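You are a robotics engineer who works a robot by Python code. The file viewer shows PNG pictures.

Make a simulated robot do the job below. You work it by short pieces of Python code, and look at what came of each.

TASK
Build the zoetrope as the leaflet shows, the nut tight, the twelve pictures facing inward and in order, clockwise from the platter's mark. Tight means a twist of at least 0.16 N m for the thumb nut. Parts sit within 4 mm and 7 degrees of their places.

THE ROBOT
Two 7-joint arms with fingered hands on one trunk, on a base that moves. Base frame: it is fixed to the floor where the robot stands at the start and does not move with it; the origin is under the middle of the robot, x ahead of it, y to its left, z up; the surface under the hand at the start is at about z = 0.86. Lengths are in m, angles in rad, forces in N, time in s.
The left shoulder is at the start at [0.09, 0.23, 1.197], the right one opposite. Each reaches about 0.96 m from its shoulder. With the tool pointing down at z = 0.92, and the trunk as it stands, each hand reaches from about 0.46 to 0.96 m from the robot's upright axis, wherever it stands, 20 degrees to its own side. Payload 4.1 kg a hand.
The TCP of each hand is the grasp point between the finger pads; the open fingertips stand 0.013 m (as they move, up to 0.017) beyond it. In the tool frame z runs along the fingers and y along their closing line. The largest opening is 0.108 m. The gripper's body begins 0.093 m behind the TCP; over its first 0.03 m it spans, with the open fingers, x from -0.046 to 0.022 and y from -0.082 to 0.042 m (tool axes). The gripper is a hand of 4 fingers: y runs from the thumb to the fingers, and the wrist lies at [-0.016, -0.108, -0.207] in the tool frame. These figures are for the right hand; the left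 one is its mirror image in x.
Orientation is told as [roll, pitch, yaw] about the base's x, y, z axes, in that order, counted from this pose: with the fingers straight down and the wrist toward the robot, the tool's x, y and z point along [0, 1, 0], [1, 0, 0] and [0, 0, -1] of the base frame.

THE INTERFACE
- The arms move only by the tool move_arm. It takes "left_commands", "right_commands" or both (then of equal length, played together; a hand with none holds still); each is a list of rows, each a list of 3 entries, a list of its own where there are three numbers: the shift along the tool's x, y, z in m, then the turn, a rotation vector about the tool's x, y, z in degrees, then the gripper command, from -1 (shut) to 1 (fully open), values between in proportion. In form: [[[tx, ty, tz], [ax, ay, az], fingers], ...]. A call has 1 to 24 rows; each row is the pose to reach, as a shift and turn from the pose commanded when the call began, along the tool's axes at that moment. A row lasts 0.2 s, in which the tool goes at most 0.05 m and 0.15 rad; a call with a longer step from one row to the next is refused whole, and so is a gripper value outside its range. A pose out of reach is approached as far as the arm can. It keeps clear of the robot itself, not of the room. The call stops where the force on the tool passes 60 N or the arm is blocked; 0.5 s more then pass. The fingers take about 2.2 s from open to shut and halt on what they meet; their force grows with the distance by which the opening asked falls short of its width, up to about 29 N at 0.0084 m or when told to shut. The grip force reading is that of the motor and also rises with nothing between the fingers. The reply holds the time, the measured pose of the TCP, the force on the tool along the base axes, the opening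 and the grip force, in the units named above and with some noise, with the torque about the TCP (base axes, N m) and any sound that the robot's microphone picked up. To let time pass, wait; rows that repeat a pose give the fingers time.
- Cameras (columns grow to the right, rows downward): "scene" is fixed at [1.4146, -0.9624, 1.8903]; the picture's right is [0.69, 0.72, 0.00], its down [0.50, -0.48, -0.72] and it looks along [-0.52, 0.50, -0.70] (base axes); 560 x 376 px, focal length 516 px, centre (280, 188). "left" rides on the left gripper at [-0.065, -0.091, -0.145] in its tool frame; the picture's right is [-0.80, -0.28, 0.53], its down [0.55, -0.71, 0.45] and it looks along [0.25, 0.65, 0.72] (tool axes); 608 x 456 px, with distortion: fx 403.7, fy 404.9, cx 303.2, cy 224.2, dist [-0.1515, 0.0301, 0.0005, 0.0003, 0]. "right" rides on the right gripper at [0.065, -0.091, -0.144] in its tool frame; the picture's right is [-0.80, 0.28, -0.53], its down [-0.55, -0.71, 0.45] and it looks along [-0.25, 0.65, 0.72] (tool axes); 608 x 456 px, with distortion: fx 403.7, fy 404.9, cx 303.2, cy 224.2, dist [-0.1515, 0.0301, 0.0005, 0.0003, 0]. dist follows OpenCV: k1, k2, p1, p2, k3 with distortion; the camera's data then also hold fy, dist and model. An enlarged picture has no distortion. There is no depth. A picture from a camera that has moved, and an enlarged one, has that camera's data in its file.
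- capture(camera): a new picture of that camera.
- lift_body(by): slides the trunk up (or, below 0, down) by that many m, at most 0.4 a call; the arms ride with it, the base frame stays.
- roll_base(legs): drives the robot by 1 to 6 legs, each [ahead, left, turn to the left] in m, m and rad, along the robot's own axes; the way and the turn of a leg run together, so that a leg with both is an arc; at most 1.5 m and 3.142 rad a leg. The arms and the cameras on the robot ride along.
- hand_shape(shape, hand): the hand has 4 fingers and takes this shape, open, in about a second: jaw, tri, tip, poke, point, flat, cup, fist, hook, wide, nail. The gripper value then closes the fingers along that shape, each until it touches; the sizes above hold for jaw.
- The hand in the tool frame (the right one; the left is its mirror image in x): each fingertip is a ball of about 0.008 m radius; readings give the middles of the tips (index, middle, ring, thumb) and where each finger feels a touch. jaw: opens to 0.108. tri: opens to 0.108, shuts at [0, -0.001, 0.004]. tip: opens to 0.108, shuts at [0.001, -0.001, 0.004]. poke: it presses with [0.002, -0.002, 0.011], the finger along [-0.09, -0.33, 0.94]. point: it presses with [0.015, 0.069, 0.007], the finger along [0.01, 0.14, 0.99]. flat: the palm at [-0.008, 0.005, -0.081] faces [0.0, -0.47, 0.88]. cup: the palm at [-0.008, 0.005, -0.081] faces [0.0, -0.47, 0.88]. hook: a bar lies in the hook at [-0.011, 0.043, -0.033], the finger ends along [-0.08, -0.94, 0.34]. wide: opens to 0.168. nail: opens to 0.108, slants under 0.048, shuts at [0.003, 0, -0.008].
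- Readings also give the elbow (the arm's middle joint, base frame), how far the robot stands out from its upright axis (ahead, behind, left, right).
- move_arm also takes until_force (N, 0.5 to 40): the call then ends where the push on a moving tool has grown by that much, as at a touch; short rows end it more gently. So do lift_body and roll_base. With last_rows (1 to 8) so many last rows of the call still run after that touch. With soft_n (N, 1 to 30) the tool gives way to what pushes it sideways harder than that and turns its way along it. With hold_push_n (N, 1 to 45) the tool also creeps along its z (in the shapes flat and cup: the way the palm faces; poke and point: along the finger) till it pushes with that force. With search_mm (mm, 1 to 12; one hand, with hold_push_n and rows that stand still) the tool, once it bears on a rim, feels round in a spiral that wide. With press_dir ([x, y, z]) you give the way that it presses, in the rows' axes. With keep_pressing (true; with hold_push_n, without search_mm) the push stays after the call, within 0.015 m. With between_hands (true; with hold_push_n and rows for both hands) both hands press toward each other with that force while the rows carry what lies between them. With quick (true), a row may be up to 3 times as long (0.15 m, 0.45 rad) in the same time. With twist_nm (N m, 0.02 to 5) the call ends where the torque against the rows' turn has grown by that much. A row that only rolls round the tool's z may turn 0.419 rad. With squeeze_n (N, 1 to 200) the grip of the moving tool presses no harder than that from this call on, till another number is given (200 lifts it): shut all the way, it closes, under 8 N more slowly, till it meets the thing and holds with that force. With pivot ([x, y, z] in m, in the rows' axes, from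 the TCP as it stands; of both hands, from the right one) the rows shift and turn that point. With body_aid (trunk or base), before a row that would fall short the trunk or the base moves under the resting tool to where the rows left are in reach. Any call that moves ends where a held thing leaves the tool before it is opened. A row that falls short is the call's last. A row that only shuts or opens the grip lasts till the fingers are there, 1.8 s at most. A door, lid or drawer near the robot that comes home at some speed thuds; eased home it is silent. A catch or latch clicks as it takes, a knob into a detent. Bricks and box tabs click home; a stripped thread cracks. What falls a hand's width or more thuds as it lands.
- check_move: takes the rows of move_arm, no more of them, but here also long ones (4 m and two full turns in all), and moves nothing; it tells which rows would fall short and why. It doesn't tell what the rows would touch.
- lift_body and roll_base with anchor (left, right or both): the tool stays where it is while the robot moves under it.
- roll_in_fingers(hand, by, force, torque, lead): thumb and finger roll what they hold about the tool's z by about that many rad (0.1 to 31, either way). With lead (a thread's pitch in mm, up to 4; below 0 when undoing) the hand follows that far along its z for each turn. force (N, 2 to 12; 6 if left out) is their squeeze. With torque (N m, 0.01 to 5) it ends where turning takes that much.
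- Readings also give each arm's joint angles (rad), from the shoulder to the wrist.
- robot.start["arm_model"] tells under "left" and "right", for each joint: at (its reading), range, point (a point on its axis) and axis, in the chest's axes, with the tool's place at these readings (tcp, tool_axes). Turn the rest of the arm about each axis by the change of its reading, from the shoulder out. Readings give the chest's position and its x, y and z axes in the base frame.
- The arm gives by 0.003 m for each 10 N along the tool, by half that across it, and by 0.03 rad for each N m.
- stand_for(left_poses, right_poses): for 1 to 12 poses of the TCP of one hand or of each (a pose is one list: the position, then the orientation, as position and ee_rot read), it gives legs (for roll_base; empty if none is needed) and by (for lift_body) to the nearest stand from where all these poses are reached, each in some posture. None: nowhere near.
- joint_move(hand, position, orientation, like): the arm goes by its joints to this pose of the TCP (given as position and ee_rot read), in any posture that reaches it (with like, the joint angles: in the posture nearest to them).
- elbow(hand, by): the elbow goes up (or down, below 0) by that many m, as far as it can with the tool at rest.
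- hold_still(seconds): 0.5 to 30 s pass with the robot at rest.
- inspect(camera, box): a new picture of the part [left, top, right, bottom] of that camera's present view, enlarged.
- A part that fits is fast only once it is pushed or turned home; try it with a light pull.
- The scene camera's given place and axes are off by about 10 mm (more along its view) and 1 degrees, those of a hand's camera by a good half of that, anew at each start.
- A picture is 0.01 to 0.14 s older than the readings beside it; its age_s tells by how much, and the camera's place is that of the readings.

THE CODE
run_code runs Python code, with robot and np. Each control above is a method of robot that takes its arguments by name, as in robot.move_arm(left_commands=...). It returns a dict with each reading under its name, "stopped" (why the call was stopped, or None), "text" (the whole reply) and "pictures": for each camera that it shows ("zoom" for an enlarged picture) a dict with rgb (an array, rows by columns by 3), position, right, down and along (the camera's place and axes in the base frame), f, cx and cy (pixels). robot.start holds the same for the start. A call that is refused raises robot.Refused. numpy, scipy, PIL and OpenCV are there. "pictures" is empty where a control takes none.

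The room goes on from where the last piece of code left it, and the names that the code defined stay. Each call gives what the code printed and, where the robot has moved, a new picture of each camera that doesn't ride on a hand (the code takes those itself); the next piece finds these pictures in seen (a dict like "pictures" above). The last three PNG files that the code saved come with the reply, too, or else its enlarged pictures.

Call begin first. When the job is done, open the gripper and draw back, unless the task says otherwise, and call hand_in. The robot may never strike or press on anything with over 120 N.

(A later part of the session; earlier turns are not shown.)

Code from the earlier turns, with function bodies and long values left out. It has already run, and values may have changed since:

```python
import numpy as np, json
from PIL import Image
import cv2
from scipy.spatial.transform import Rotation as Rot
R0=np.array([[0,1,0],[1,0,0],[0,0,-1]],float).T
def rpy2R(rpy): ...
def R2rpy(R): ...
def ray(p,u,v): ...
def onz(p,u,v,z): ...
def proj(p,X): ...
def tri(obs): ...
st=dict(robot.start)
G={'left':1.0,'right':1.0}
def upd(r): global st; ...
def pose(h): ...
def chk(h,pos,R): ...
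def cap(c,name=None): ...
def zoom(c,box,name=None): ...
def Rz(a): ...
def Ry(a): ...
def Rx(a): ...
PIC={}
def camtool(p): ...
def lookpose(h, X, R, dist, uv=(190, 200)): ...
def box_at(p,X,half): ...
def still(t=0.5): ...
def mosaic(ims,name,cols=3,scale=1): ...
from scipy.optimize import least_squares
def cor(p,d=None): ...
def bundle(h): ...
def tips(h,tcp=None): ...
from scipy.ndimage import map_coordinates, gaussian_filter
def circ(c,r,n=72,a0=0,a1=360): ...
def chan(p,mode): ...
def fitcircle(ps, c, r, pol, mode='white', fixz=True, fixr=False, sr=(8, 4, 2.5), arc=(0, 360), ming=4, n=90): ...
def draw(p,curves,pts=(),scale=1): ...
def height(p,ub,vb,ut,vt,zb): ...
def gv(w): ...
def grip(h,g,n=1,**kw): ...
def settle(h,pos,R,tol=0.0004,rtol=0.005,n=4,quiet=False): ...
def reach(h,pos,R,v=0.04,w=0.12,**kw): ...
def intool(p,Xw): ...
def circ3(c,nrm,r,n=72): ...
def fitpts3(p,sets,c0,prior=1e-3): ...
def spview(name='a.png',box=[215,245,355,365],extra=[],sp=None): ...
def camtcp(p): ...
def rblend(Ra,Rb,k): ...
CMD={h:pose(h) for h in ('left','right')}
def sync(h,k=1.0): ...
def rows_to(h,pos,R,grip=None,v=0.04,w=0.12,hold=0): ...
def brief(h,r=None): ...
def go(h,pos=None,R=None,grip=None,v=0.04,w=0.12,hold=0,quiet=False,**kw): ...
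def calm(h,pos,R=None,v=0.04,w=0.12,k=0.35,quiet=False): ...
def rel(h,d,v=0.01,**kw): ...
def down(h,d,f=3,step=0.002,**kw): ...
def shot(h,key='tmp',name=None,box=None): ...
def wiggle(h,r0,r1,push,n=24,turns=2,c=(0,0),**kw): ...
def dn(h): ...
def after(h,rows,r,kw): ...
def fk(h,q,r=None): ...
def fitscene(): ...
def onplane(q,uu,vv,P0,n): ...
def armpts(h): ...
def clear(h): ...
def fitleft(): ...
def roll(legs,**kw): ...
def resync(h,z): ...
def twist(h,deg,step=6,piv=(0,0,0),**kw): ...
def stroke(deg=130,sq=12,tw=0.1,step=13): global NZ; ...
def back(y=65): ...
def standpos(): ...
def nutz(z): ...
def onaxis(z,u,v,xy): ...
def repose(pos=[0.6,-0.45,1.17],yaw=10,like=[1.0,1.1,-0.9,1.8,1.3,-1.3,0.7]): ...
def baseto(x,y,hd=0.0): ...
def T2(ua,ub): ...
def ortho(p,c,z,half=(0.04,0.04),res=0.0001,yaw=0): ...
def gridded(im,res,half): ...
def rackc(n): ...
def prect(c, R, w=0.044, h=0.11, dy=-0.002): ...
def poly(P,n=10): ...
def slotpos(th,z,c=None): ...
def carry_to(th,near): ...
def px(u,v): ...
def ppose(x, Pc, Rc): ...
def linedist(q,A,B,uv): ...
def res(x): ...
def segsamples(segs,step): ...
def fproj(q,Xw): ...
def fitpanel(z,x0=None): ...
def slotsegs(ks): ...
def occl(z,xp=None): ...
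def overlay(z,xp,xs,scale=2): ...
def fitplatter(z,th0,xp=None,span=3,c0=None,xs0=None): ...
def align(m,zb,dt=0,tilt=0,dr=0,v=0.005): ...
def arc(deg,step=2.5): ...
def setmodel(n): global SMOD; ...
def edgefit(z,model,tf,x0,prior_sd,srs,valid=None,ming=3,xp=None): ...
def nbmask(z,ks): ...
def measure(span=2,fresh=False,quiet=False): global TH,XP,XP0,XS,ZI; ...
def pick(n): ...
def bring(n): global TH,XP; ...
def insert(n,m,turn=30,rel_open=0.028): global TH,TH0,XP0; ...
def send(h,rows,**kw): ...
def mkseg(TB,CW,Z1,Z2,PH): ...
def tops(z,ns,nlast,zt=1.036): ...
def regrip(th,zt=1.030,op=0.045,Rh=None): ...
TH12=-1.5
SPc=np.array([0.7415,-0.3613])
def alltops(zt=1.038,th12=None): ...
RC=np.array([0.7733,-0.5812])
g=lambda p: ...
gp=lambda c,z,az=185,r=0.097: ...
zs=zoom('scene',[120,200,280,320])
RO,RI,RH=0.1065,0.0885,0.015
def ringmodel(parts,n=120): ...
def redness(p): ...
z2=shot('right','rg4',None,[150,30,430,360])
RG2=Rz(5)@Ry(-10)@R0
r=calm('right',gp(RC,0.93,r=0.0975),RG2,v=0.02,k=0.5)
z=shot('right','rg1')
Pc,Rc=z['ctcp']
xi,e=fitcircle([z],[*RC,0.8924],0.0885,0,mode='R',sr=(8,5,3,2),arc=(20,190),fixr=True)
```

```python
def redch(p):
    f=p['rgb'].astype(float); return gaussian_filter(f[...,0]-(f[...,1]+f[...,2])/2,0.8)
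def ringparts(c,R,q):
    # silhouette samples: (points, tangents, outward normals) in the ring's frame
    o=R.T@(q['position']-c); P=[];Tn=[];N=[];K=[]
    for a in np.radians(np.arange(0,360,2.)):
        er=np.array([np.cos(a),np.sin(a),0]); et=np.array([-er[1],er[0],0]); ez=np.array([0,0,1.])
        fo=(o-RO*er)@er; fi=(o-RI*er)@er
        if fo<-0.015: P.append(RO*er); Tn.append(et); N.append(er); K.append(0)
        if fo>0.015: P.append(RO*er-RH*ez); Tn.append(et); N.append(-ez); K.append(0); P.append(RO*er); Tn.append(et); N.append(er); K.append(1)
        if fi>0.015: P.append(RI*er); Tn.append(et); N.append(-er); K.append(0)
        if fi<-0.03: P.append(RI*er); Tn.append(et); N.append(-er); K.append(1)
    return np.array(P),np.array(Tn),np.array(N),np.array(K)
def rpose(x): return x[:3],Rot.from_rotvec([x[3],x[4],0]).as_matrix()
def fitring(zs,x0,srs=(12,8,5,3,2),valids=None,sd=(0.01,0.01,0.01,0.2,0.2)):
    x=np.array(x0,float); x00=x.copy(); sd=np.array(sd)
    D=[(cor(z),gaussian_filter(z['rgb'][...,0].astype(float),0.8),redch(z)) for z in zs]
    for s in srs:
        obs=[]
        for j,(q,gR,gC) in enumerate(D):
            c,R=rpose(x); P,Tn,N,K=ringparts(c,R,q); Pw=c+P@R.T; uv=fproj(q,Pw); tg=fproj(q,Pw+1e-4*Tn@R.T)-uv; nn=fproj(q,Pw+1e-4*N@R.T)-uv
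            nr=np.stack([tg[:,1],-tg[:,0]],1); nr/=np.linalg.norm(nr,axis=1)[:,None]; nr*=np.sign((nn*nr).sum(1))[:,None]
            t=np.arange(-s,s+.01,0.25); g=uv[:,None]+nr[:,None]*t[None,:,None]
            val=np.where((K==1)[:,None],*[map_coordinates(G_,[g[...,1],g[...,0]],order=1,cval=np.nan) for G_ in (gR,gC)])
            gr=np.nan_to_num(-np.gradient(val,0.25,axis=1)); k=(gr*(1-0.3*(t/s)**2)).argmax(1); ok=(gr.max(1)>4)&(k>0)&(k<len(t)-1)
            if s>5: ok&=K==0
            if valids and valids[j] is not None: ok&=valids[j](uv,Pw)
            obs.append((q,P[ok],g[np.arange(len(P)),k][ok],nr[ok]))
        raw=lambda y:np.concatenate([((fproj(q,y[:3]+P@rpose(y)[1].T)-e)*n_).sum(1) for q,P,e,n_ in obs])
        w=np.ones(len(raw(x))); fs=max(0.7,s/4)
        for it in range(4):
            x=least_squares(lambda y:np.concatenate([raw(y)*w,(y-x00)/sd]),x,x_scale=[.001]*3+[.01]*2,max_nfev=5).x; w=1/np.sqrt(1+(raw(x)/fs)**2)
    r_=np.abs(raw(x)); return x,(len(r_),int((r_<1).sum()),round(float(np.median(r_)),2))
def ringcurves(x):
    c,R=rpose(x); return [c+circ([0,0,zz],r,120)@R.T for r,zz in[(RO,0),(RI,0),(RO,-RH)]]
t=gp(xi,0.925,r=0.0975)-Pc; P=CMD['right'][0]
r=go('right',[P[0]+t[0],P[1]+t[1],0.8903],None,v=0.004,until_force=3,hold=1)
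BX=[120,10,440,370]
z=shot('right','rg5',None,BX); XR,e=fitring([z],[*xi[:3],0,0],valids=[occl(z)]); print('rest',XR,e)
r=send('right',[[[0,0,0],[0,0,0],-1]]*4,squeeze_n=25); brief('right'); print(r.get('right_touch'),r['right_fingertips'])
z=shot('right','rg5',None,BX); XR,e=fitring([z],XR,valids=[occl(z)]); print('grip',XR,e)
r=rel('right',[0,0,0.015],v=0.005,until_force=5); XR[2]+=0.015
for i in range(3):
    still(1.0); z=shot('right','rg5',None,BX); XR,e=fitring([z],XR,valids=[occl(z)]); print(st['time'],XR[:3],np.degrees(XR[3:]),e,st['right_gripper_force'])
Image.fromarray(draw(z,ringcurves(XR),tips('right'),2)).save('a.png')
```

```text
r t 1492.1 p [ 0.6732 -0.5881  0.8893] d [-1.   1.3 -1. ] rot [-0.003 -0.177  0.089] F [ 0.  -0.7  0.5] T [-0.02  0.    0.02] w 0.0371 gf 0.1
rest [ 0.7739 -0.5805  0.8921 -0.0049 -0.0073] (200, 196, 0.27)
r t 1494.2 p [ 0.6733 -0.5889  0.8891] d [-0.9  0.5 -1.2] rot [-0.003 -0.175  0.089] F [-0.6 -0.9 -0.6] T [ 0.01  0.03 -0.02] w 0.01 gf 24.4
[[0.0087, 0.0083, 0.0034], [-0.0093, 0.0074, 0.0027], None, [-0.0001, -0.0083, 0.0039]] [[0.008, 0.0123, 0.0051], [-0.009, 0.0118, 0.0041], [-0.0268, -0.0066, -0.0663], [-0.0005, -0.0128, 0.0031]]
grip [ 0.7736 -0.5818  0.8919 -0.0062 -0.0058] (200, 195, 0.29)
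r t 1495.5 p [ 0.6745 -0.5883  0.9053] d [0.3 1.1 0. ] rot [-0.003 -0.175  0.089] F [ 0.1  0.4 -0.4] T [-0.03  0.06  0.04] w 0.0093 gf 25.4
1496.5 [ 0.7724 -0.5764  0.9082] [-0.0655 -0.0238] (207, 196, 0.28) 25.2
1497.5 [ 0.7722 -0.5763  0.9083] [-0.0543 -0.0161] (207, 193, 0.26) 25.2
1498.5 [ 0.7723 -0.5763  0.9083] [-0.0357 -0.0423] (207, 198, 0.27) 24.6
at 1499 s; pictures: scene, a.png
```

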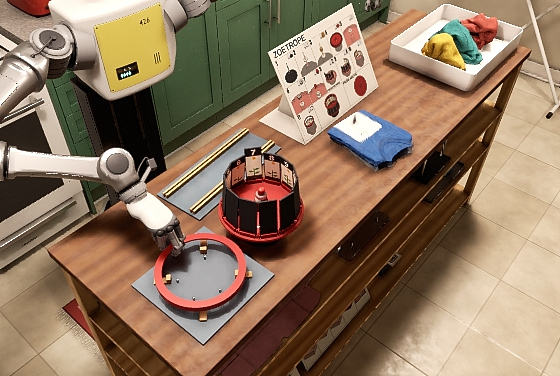

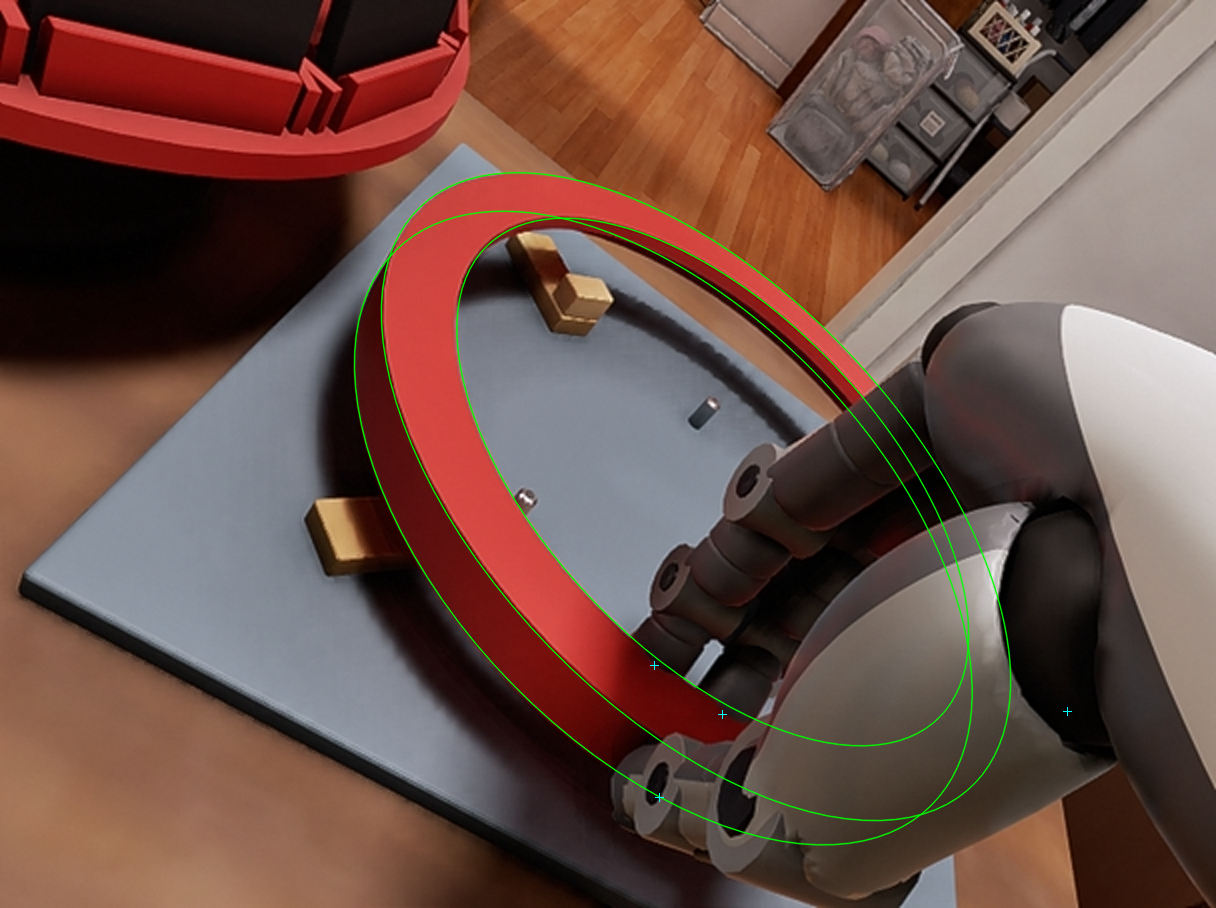

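```python
r=go('right',[0.66,-0.60,0.96],None,v=0.015,quiet=True)
r=go('right',[0.66,-0.60,1.20],None,v=0.03,hold=1)
print(st['right_joint angles'],st['left_joint angles'],pose('left'))
am=robot.start['arm_model']; print([j['range'] for j in am['right']['joints']] if 'joints' in am['right'] else am['right'])
R7=Rz(-31.5)@Ry(-10)@R0
print(chk('right',slotpos(148.5,1.04,SPc),R7)['text'])
print(robot.stand_for(right_poses=[[*map(float,slotpos(148.5,1.04,SPc)),0,-0.175,-0.55]]))
```

```text
r t 1502.3 p [ 0.6602 -0.6001  1.2004] d [ 0.2 -0.1  0.4] rot [-0.003 -0.175  0.089] F [ 0.4  0.2 -0.2] T [0.   0.04 0.  ] w 0.0096 gf 25.0
[1.627, 1.466, -1.203, 2.103, 1.299, -1.204, 1.028] [1.805, 1.651, -1.243, 1.7, 1.913, -1.346, 0.168] (array([0.6067, 0.1374, 1.2761]), array([[ 0.3532,  0.9355, -0.0028],
       [ 0.9355, -0.3532,  0.0011],
       [ 0.    , -0.003 , -1.    ]]))
{'at': [-0.4468, 1.36188, 1.01072, 2.30471, 1.53135, -1.54462, 0.45937], 'range': [[-1.15192, 2.96706], [-0.40143, 2.56563], [-2.56563, 2.56563], [0.03491, 2.51327], [-2.86234, 2.86234], [-2.00713, 2.00713], [-3.00197, 3.00197]], 'point': [[0.0783, -0.1512, -0.0028], [0.0689, -0.2241, 0.0003], [0.0446, -0.3351, -0.0168], [0.0132, -0.6022, -0.0395], [0.1031, -0.5822, 0.021], [0.2921, -0.538, 0.1513], [0.3246, -0.5389, 0.107]], 'axis': [[0.0022, -0.9516, 0.3073], [-0.8989, 0.1328, 0.4176], [-0.2116, -0.9661, -0.1482], [-0.5576, -0.0052, 0.8301], [0.7377, 0.4553, 0.4985], [0.3582, -0.8898, 0.2826], [0.5914, -0.0181, -0.8062]], 'slides': [False, False, False, False, False, False, False], 'tcp': [0.3976, -0.5265, -0.0573], 'tool_axes': [[-0.0007, 0.9997, -0.0229], [0.9999, 0.0004, -0.013], [-0.013, -0.0229, -0.9997]]}
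every row is in reach
right fingertips at the last pose, as now bent (base frame): [[0.676, -0.309, 1.038], [0.666, -0.325, 1.038], [0.632, -0.324, 1.109], [0.648, -0.303, 1.034]]
{'stopped': None, 'text': 'legs: []\nby: 0.0', 'legs': [], 'by': 0.0, 'pictures': {}}
at 1502 s; pictures: scene
```

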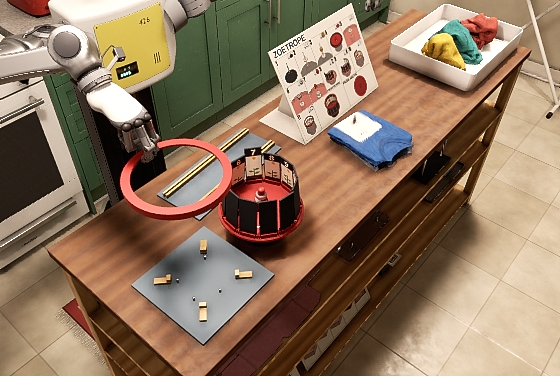

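```python
RV=Rz(-25)@Ry(-92)@R0; PV=[0.80,-0.62,1.16]
c=chk('right',PV,RV); print(c['text'][:400])
if 'every row is in reach' in c['text']:
    z=shot('right','rg6',None,BX); Pc,Rc=z['ctcp']
    XR,e=fitring([z],[*(Pc+[0.098,0.012,0.003]),0,0],valids=[occl(z)]); print(XR[:3],np.degrees(XR[3:]),e)
    c_,R_=rpose(XR); HR=(Rc.T@(c_-Pc),Rc.T@R_[:,2]); print('in hand',HR)
    Pb,Rb=CMD['right']
    r=go('right',PV,RV,v=0.03,w=0.13,hold=1); print(st['right_joint angles'])
    sc=robot.capture(camera='scene')['pictures']['scene']; P,R=pose('right'); u,v=proj(cor(sc),P+R@HR[0])[0]; print(u,v)
    zA=zoom('scene',[u-95,v-64,u+95,v+64]); zB=zoom('scene',[u-70,v-60,u+23,v+2]); zC=zoom('scene',[u-23,v-2,u+70,v+60]); zD=zoom('scene',[u-70,v-2,u+23,v+60])
    PV_=pose('right')
    r=go('right',Pb,Rb,v=0.03,w=0.13,hold=1)
    gam=lambda p:(255*(p['rgb']/255.)**0.6).astype(np.uint8)
    mosaic([gam(p) for p in (zA,zB,zC,zD)],'a.png',2)
    z=shot('right','rg6',None,BX); Pc,Rc=z['ctcp']
    XR,e=fitring([z],XR,srs=(20,14,8,5,3,2),valids=[occl(z)]); print(XR[:3],np.degrees(XR[3:]),e,st.get('right_touch'))
    Image.fromarray(draw(z,ringcurves(XR),tips('right'),1)).save('b.png')
```

```text
every row is in reach
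right fingertips at the last pose, as now bent (base frame): [[0.807, -0.611, 1.173], [0.799, -0.629, 1.173], [0.724, -0.613, 1.153], [0.803, -0.62, 1.146]]
[ 0.7591 -0.5874  1.2033] [ 0.1418 -0.4425] (210, 206, 0.26)
in hand (array([0.0039, 0.0983, 0.0149]), array([-0.0063,  0.166 , -0.9861]))
r t 1505.6 p [ 0.8016 -0.6199  1.1621] d [1.6 0.1 2.1] rot [ 3.06  -1.535  2.787] F [ 0.   0.4 -1.1] T [ 0.   -0.02 -0.01] w 0.0097 gf 24.4
[1.145, 0.997, -1.412, 1.56, -0.857, -1.546, 2.032]
175.22778820470435 174.42519066842937
r t 1508.7 p [ 0.6592 -0.5969  1.199 ] d [-0.8  3.1 -1. ] rot [-0.001 -0.171  0.089] F [ 0.1 -0.1 -0.4] T [ 0.01  0.08 -0.02] w 0.0097 gf 24.8
[ 0.7601 -0.5871  1.2027] [ 0.0974 -1.2692] (205, 205, 0.26) [[0.0099, 0.009, 0.0043], [-0.0092, 0.0088, 0.0026], None, [0.0, -0.0071, 0.0027]]
at 1509 s; pictures: scene, a.png, b.png
```

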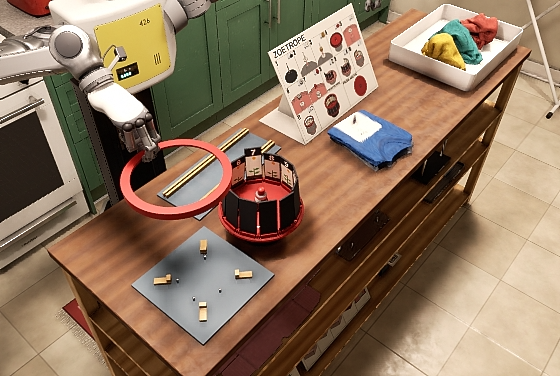

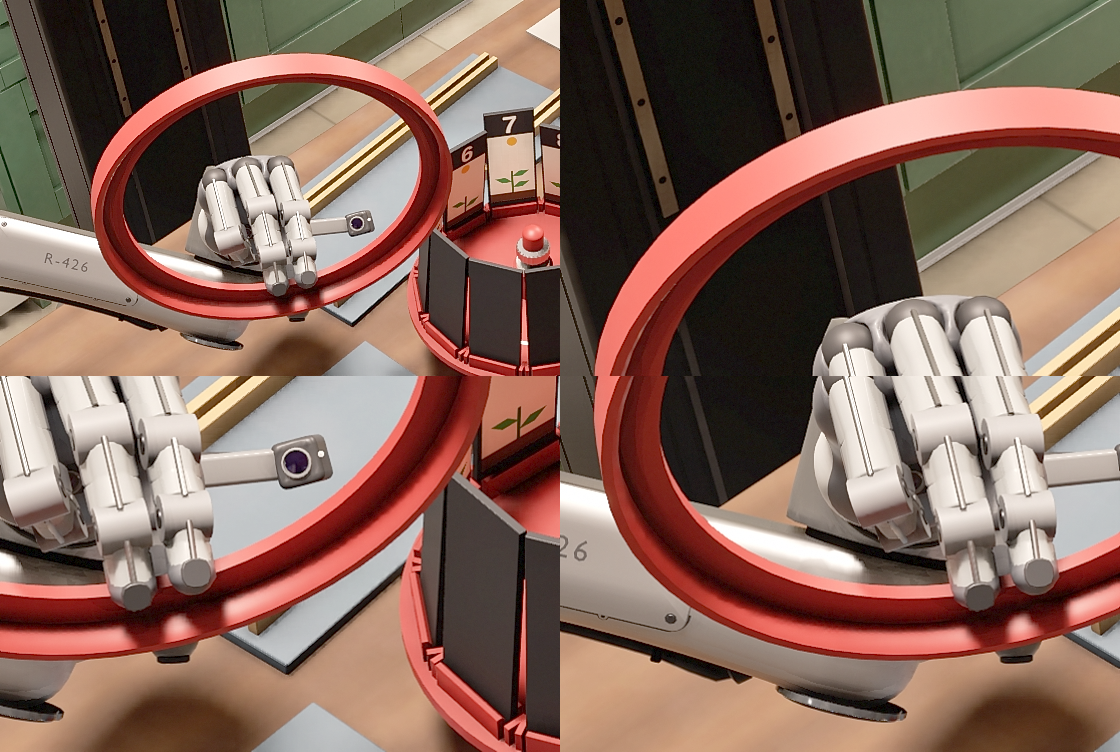

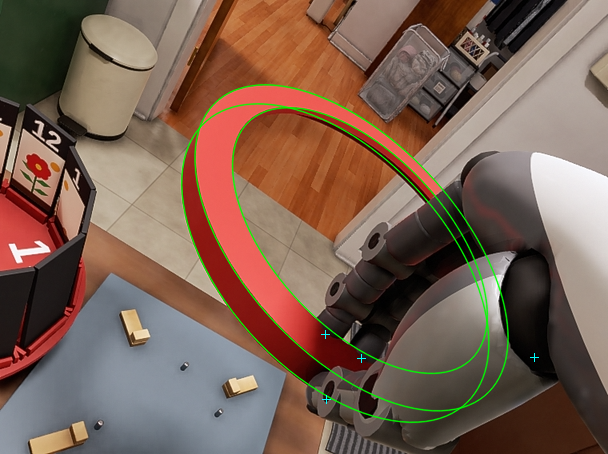

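```python
P,R=PV_; c=P+R@HR[0]; n=R@HR[1]
def fitcirc_any(z,c,n,r,dz): return circ3(c+n*dz,n,r,180)
# fit silhouette in scene zoom
q=cor(zA); mask=redch(zA)
ims=[]
for zz in (zC,zD):
    im=cv2.resize(gam(zz),None,fx=2,fy=2,interpolation=cv2.INTER_CUBIC); ims.append(im)
mosaic(ims,'a.png',1)
print(zC['f'],np.linalg.norm(c-q['position']),n@(q['position']-c)/np.linalg.norm(c-q['position']))
```

```text
3110.3 0.9214862127954944 -0.6450849530554116
at 1509 s; pictures: a.png
```

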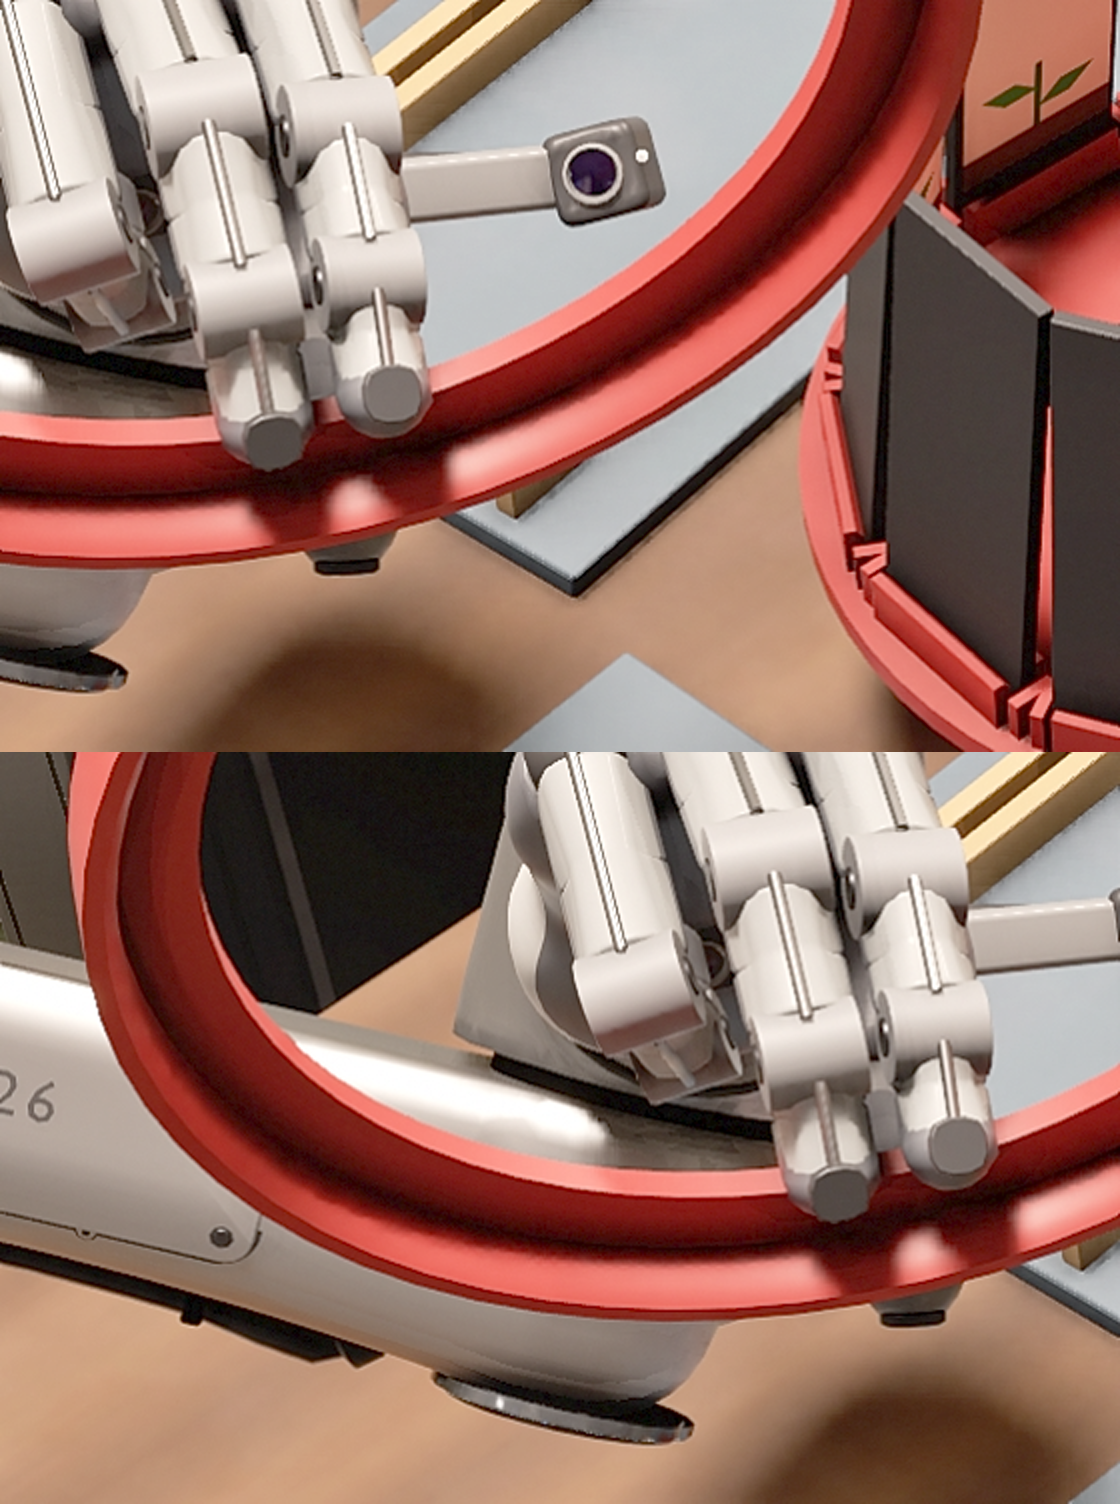

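```python
q=cor(PIC['top2'])
for nm,pts in {'8':[(220,322),(197,471)],'9':[(329,197),(227,316)],'10':[(475,140),(332,191)],'11':[(621,156),(482,138)],'12':[(750,222),(639,146)],'1':[(795,355),(740,241)],'2':[(791,484),(795,360)],'3':[(711,602),(785,492)],'4':[(584,686),(711,612)],'5':[(423,698),(578,691)],'6':[(277,630),(415,696)],'7':[(116,518),(189,658)]}.items():
    X=np.array([onz(q,(u+.5)/2-.5,(v+.5)/2-.5,1.038) for u,v in pts]); d=X[:,:2]-SPc
    print(nm,(np.linalg.norm(d,axis=1)*1000).round(1),np.degrees(np.arctan2(*d.mean(0)[::-1])).round(1),(np.linalg.norm(X[0]-X[1])*1000).round(1))
def ringshot(key='rg'):
    global HR,XR,ZR
    z=shot('right',key,None,[20,10,440,440]); Pc,Rc=z['ctcp']; ZR=z
    n=Rc@HR[1]; x0=[*(Pc+Rc@HR[0]),-n[1],n[0]]
    XR,e=fitring([z],x0,srs=(5,3,2,2),valids=[occl(z)],sd=(0.002,0.002,0.002,0.03,0.03))
    c_,R_=rpose(XR); HR=(Rc.T@(c_-Pc),Rc.T@R_[:,2])
    print('ring c-SP',((XR[:2]-SPc)*1000).round(1),'z',XR[2].round(4),'tilt',np.degrees(XR[3:]).round(2),e,'hand',(HR[0]*1000).round(1),HR[1].round(3))
    return z
def ringgo(c,n=(0,0,1),az=148.5,**kw):
    # ring top centre to c, normal n, grip at azimuth az
    n=np.array(n,float); n/=np.linalg.norm(n)
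    def frame(y,n): y=y-n*(y@n); y/=np.linalg.norm(y); return np.stack([y,np.cross(n,y),n],1)
    A=frame(HR[0].copy(),HR[1]); B=frame(-Rz(az)[:,0],n); R=B@A.T
    return go('right',np.array(c)-R@HR[0],R,**kw)
z=ringshot()
r=ringgo([*SPc,1.16],v=0.025,hold=1); still(); sync('right',0.5); print(st['right_joint angles'])
r=ringgo([*SPc,1.10],v=0.015,hold=2); still(); sync('right',0.5)
z=ringshot()
Image.fromarray(draw(z,ringcurves(XR)[:2]+alltops()+[circ([*SPc,0.934],0.109)],[[*SPc,1.003]],2)).save('a.png')
```

```text
8 [89.8 89.9] 118.5 43.1
9 [89.2 88.8] 88.6 44.7
10 [90.1 90.2] 58.7 44.5
11 [90.7 90.5] 29.0 43.9
12 [97.6 96.4] -1.4 45.8
1 [90.2 90.3] -31.1 44.8
2 [90.4 89.8] -60.6 43.3
3 [86.9 89.2] -90.5 43.3
4 [88.5 89.4] -120.7 44.5
5 [89.2 89.5] -151.0 44.5
6 [90.6 89.1] 179.1 43.2
7 [110.4 110.3] 148.5 44.1
ring c-SP [  18.8 -225.7] z 1.2025 tilt [ 0.15 -1.31] (203, 202, 0.24) hand [ 1.1 99.1 14.1] [-0.005  0.15  -0.989]
r t 1511.9 p [ 0.652  -0.3036  1.1585] d [-4.1  5.4 -0.6] rot [-0.004 -0.153 -0.561] F [ 0.2 -0.7 -0.2] T [ 0.04  0.07 -0.03] w 0.0097 gf 24.8
[2.032, 0.621, -1.539, 1.841, 1.379, -1.756, 2.119]
r t 1514.1 p [ 0.6562 -0.309   1.0999] d [ 0.1 -0.   0.8] rot [-0.004 -0.153 -0.561] F [ 1.4  0.5 -0.3] T [0.02 0.07 0.  ] w 0.0106 gf 24.8
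ring c-SP [ 0.4 -0. ] z 1.0975 tilt [0.98 1.38] (187, 181, 0.25) hand [ 0.9 98.5 16. ] [-0.006  0.179 -0.984]
at 1515 s; pictures: scene, a.png
```

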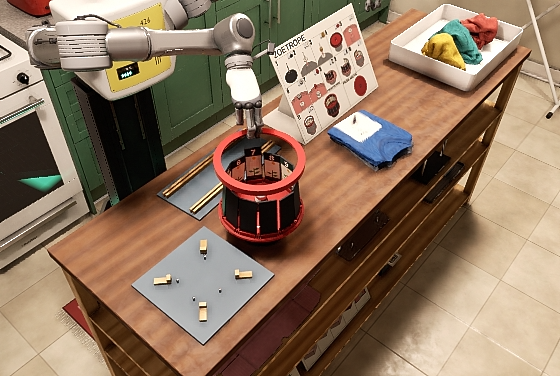

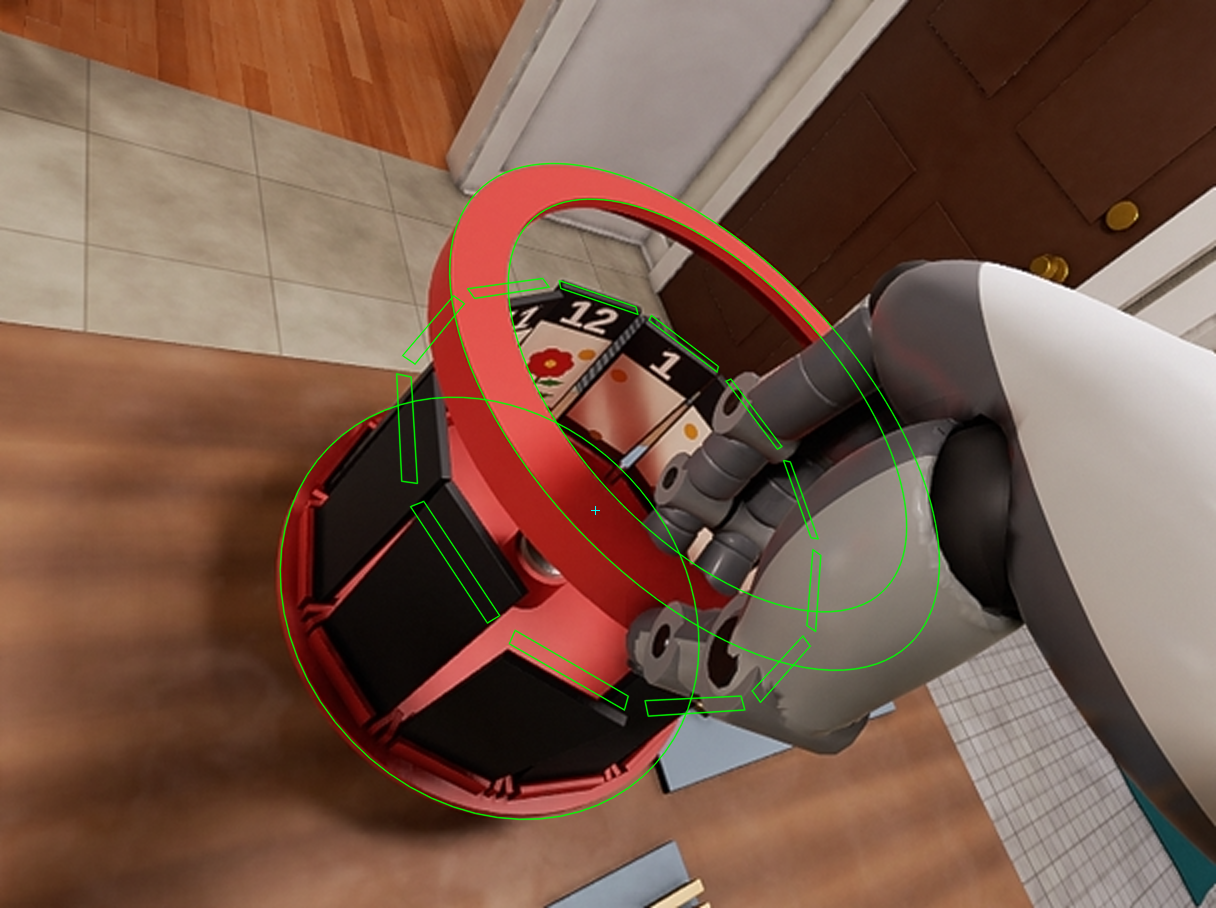

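```python
r=ringgo([*SPc,1.17],v=0.02,quiet=True)
r=ringgo([0.77,-0.62,1.17],az=215,v=0.03,hold=1); print(st['right_joint angles'])
def toolview(h,z,xplane,res=0.00025):
    q=cor(z); Pc,Rc=z['ctcp']; ys=np.arange(-0.08,0.10,res); zs=np.arange(-0.11,0.03,res); Y,Z=np.meshgrid(ys,zs)
    Pw=Pc+np.stack([np.full(Y.size,xplane),Y.ravel(),Z.ravel()],1)@Rc.T
    uv=proj(q,Pw).reshape(*Y.shape,2).astype('f4'); im=cv2.remap(gam(z),uv[...,0],uv[...,1],cv2.INTER_CUBIC)
    for y in np.arange(-0.08,0.1,0.02): cv2.line(im,(int((y+0.08)/res),0),(int((y+0.08)/res),im.shape[0]),(0,255,0) if abs(y)>1e-6 else (255,255,0),1)
    for zz in np.arange(-0.10,0.03,0.02): cv2.line(im,(0,int((zz+0.11)/res)),(im.shape[1],int((zz+0.11)/res)),(0,255,0) if abs(zz)>1e-6 else (255,255,0),1)
    for t in st[h+'_fingertips']: cv2.circle(im,(int((t[1]+0.08)/res),int((t[2]+0.11)/res)),5,(255,0,0),-1)
    return im
ims=[]
for shp,w in [('tri',0.045),('nail',0.036),('poke',None),('point',None)]:
    r=upd(robot.hand_shape(shape=shp,hand='left')); G['left']=1.0
    if w: grip('left',gv(w),2)
    still(); z=shot('left','sh_'+shp); print(shp,st['left_fingertips'],st['left_gripper_width'])
    im=toolview('left',z,-0.012); cv2.putText(im,shp,(5,25),0,0.9,(255,255,0),2); ims.append(im)
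mosaic(ims,'a.png',2); mosaic([PIC['sh_'+s] for s in('tri','nail','poke','point')],'b.png',2)
```

```text
r t 1519.5 p [ 0.6894 -0.6785  1.1705] d [ 1.1 -1.3  2.3] rot [-0.002 -0.183  0.601] F [-0.1 -0.3 -1.2] T [-0.06  0.05 -0.04] w 0.0111 gf 24.9
[1.707, 1.548, -1.417, 1.759, 1.946, -0.866, -0.03]
tri [[-0.009, 0.0304, 0.0043], [0.0091, 0.0301, 0.0035], [0.0265, -0.0081, -0.0586], [0.0021, -0.0303, 0.0024]] 0.045
nail [[-0.0013, 0.0263, -0.008], [0.0098, -0.005, -0.0506], [0.0265, -0.0081, -0.0586], [0.0016, -0.0261, -0.0093]] 0.0358
poke [[-0.0022, 0.0004, 0.0029], [0.0093, -0.0045, -0.0506], [0.0272, -0.0072, -0.0588], [-0.006, -0.0024, -0.0436]] 0.0004
point [[-0.0149, 0.0681, 0.0], [0.0114, -0.0079, -0.0572], [0.0274, -0.0108, -0.0682], [-0.0109, 0.034, -0.029]] 0.1033
at 1532 s; pictures: scene, a.png, b.png
```

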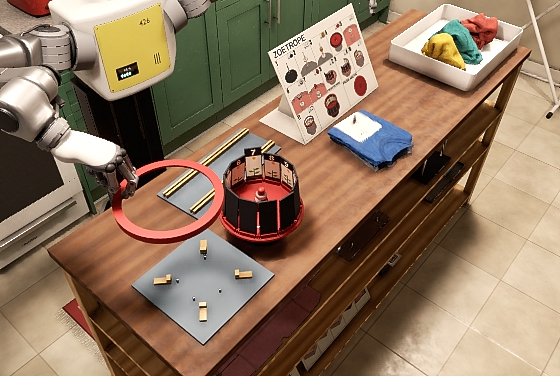

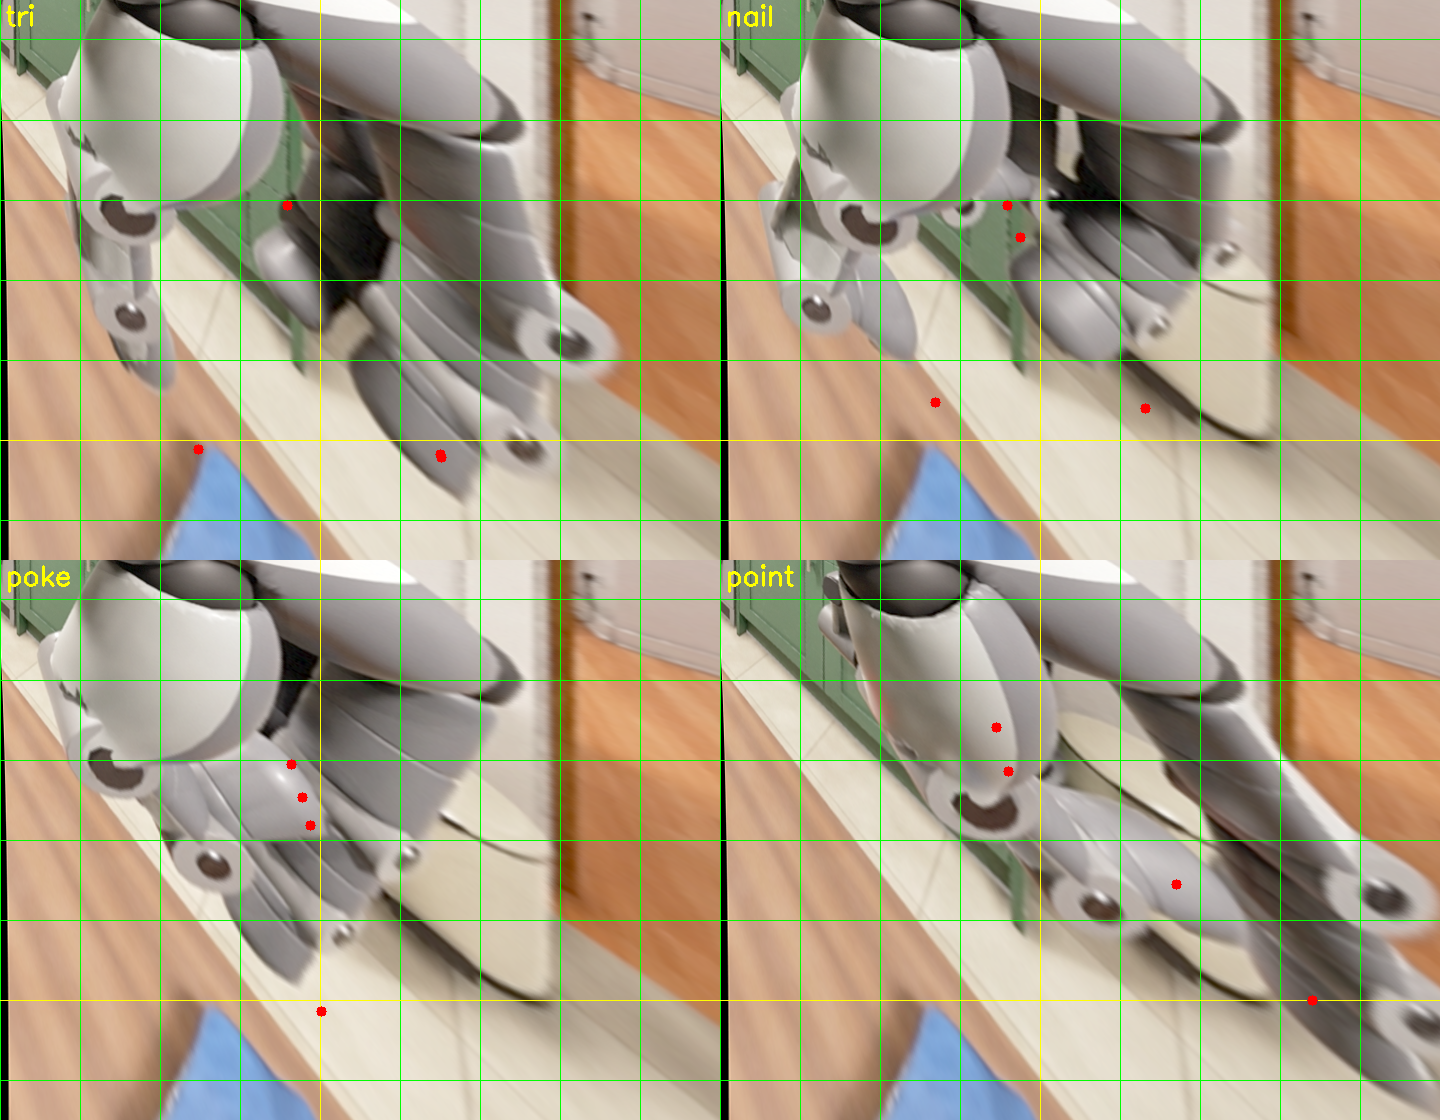

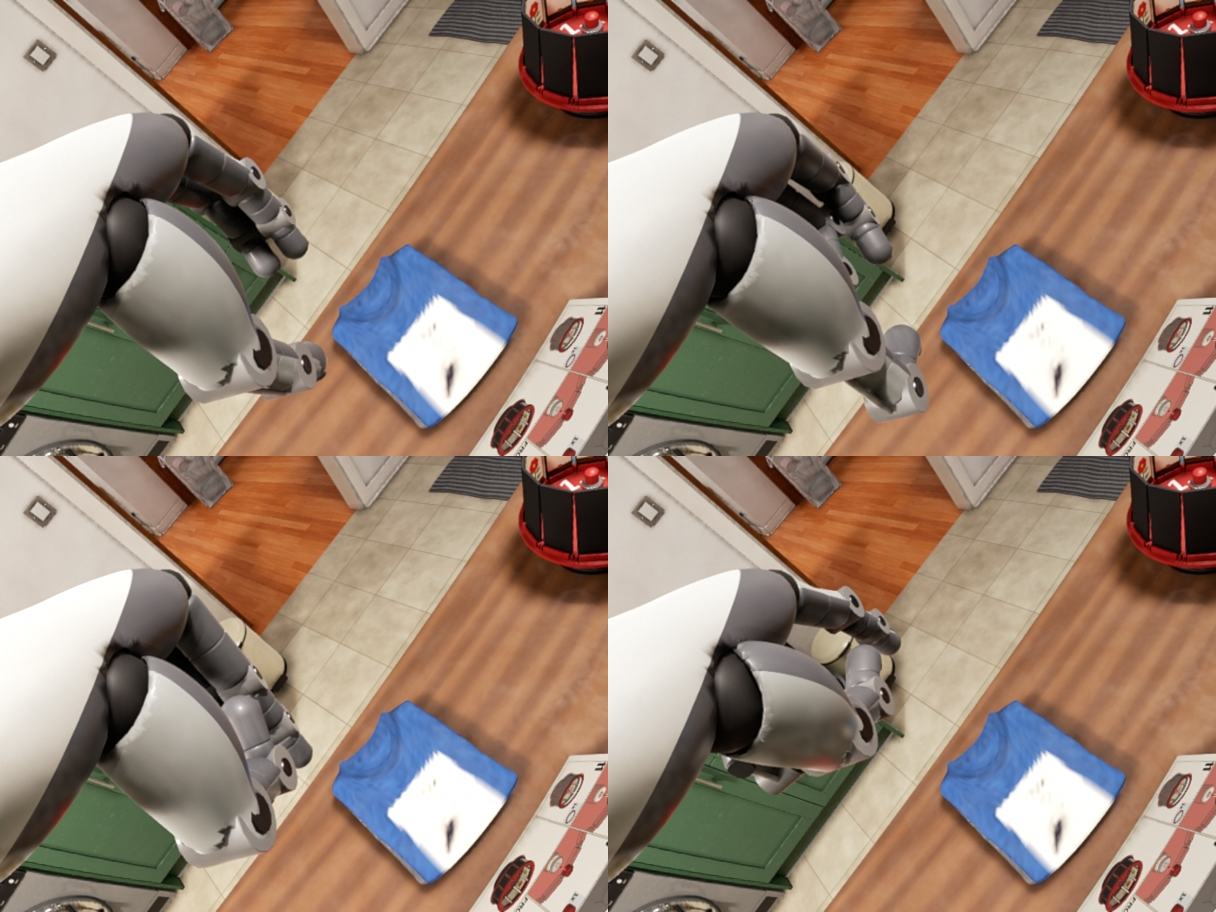

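```python
still(); sync('left')
Rs=Rz(35)@Rx(-30)@R0; Ps=[0.74,-0.10,1.17]
print(Rs[:,0],chk('left',Ps,Rs)['text'][:200], clear('left'))
upd(robot.hand_shape(shape='poke',hand='left')); G['left']=1.0
r=go('left',Ps,Rs,v=0.03,hold=1); print(clear('left'),st['left_joint angles'],st['left_elbow'])
def sceneview(h,xplane=0,res=0.00025):
    P,R=pose(h); sc=cor(robot.capture(camera='scene')['pictures']['scene']); u,v=proj(sc,P+R@[0,0,-0.035])[0]
    z=zoom('scene',[u-60,v-40,u+60,v+40]); q=cor(z); ys=np.arange(-0.08,0.08,res); zs=np.arange(-0.10,0.03,res); Y,Z=np.meshgrid(ys,zs)
    Pw=P+np.stack([np.full(Y.size,xplane),Y.ravel(),Z.ravel()],1)@R.T
    uv=proj(q,Pw).reshape(*Y.shape,2).astype('f4'); im=cv2.remap(gam(z),uv[...,0],uv[...,1],cv2.INTER_CUBIC)
    for y in np.arange(-0.08,0.08,0.01): cv2.line(im,(int((y+0.08)/res),0),(int((y+0.08)/res),im.shape[0]),(0,200,0) if abs(y)>1e-6 else (255,255,0),1)
    for zz in np.arange(-0.10,0.03,0.01): cv2.line(im,(0,int((zz+0.10)/res)),(im.shape[1],int((zz+0.10)/res)),(0,200,0) if abs(zz)>1e-6 else (255,255,0),1)
    for t in st[h+'_fingertips']: cv2.circle(im,(int((t[1]+0.08)/res),int((t[2]+0.10)/res)),4,(255,0,0),-1)
    d=P-q['position']; print('view in tool',R.T@d/np.linalg.norm(d)); return im
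ims=[]
for shp,w in [('poke',None),('tri',0.045),('nail',0.044),('nail',0.034)]:
    if shp!='poke' and w>0.04: upd(robot.hand_shape(shape=shp,hand='left')); G['left']=1.0
    if w: grip('left',gv(w),2)
    still(); print(shp,st['left_fingertips'],st['left_gripper_width'])
    im=sceneview('left'); cv2.putText(im,shp+str(w),(5,25),0,0.9,(255,255,0),2); ims.append(im)
mosaic(ims,'a.png',2)
```

```text
[-0.4967  0.7094 -0.5   ] every row is in reach
left fingertips at the last pose, as now bent (base frame): [[0.803, -0.072, 1.178], [0.711, -0.073, 1.216], [0.698, -0.06, 1.215], [0.765, -0.077, 1.201]] (np.float64(0.243), array([0.6083, 0.1363, 1.2749]))
l t 1537.0 p [ 0.7402 -0.1012  1.1691] d [ 0.2 -1.2 -0.9] rot [-0.522 -0.003  0.606] F [-0.8 -0.4 -0.2] T [ 0.01  0.01 -0.01] w 0.0 gf 0.1
(np.float64(0.178), array([0.3955, 0.1594, 1.2983])) [1.684, 1.236, -1.398, 1.967, 1.136, -1.192, 2.023] [0.3646, 0.1974, 1.2929]
poke [[-0.0012, -0.0003, 0.0024], [0.0093, -0.0037, -0.0508], [0.0267, -0.0078, -0.0602], [-0.0057, -0.0033, -0.0439]] 0.0
view in tool [ 0.9966 -0.0559  0.0598]
tri [[-0.0096, 0.03, 0.0041], [0.0103, 0.0303, 0.0037], [0.0267, -0.008, -0.059], [0.0027, -0.0308, 0.0034]] 0.0456
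view in tool [ 0.9966 -0.0558  0.0599]
nail [[-0.0006, 0.0294, -0.0073], [0.0105, -0.0042, -0.0492], [0.0267, -0.008, -0.059], [0.0014, -0.0304, -0.0094]] 0.0449
view in tool [ 0.9966 -0.0558  0.0599]
nail [[-0.0006, 0.0252, -0.0073], [0.0098, -0.0041, -0.0507], [0.0268, -0.008, -0.0593], [0.001, -0.0251, -0.0087]] 0.0332
view in tool [ 0.9966 -0.0558  0.0599]
at 1547 s; pictures: scene, a.png
```

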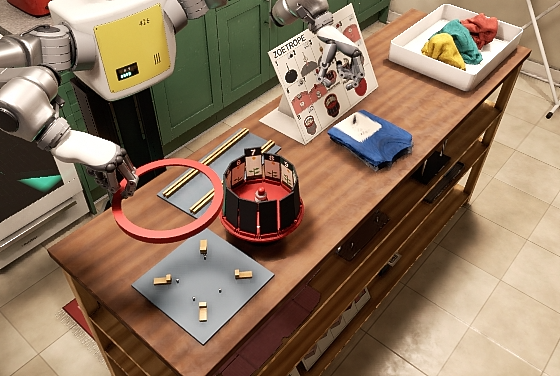

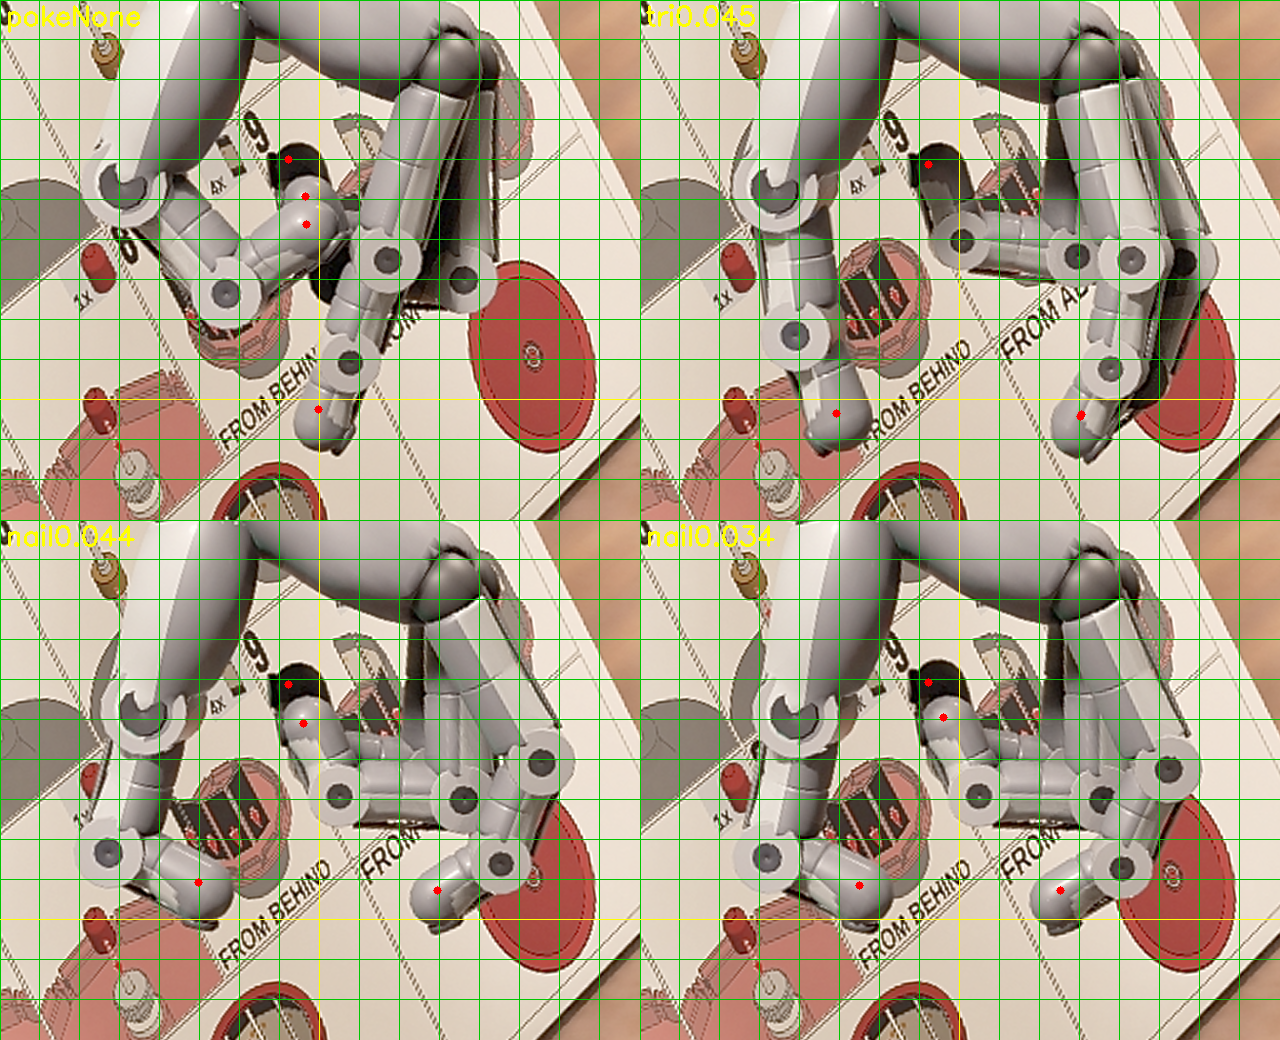

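```python
upd(robot.hand_shape(shape='tri',hand='left')); G['left']=1.0; grip('left',gv(0.046),2); still(); sync('left',0.5)
def azp(n): return TH12+30*(12-n)
def pushpose(h,th,rc,zc,mode,pit=12,dyaw=0):
    w=st[h+'_gripper_width']
    if mode=='F': R=Rz(th-180+dyaw)@Ry(pit)@R0; tip=np.array([0,w/2+0.0075,0.004])
    else: R=Rz(th+dyaw)@Ry(-pit)@R0; tip=np.array([0.002*(1 if h=='left' else -1),-w/2-0.008,0.003])
    e=Rz(th)[:,0]; C=np.array([*SPc,zc])+(rc-(0.0075 if mode=='F' else 0.008))*e
    return C-R@tip,R
def sceneortho(zt=1.038,name=None,res=0.0003,key='so'):
    sc=cor(robot.capture(camera='scene')['pictures']['scene']); u,v=proj(sc,[*SPc,1.02])[0]
    z=zoom('scene',[u-63,v-42,u+63,v+42]); PIC[key]=z
    return orthotops(z,zt,res)
def orthotops(z,zt=1.038,res=0.0003,hf=0.125):
    z2=dict(z); z2['rgb']=gam(z); im=ortho(z2,SPc,zt,(hf,hf),res)
    px=lambda X:np.stack([(-(X[:,1]-SPc[1])+hf)/res,(hf-(X[:,0]-SPc[0]))/res],1)
    for n,c in enumerate(alltops(zt),1):
        cv2.polylines(im,[np.round(px(c)*16).astype(np.int32)],True,(0,255,0),1,cv2.LINE_AA,4)
        u,v=px(np.array([[*(SPc+0.117*Rz(azp(n))[:2,0]),0]]))[0]; cv2.putText(im,str(n),(int(u)-8,int(v)+6),0,0.6,(255,255,0),2)
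    return im
P,R=pushpose('left',azp(8),0.076,1.075,'F'); print(P,chk('left',P,R)['text'][:100])
r=go('left',P+[0,0,0.06],R,v=0.03,quiet=True); print(clear('left'))
r=calm('left',P,R,v=0.02,k=0.5); print(clear('left'),st['left_joint angles'],st['left_elbow'])
z=shot('left','t')
mosaic([sceneortho(),orthotops(PIC['top2'])],'a.png',2)
Image.fromarray(draw(z,alltops(),tips('left'),1)).save('b.png')
```

```text
[ 0.695  -0.2756  1.0853] every row is in reach
left fingertips at the last pose, as now bent (base frame): [[0.701, -0.306, 1
(np.float64(0.163), array([0.3672, 0.0204, 1.2715]))
l t 1556.2 p [ 0.6941 -0.2744  1.0847] d [-0.9  1.2 -0.6] rot [-0.001  0.203 -1.074] F [ 1.  -0.4  0.8] T [-0.02  0.01 -0.01] w 0.0461 gf 0.3
(np.float64(0.141), array([0.3918, 0.0359, 1.258 ])) [1.709, 0.787, -1.311, 1.564, 1.81, -1.176, 0.068] [0.4646, 0.0623, 1.2742]
at 1556 s; pictures: scene, a.png, b.png
```

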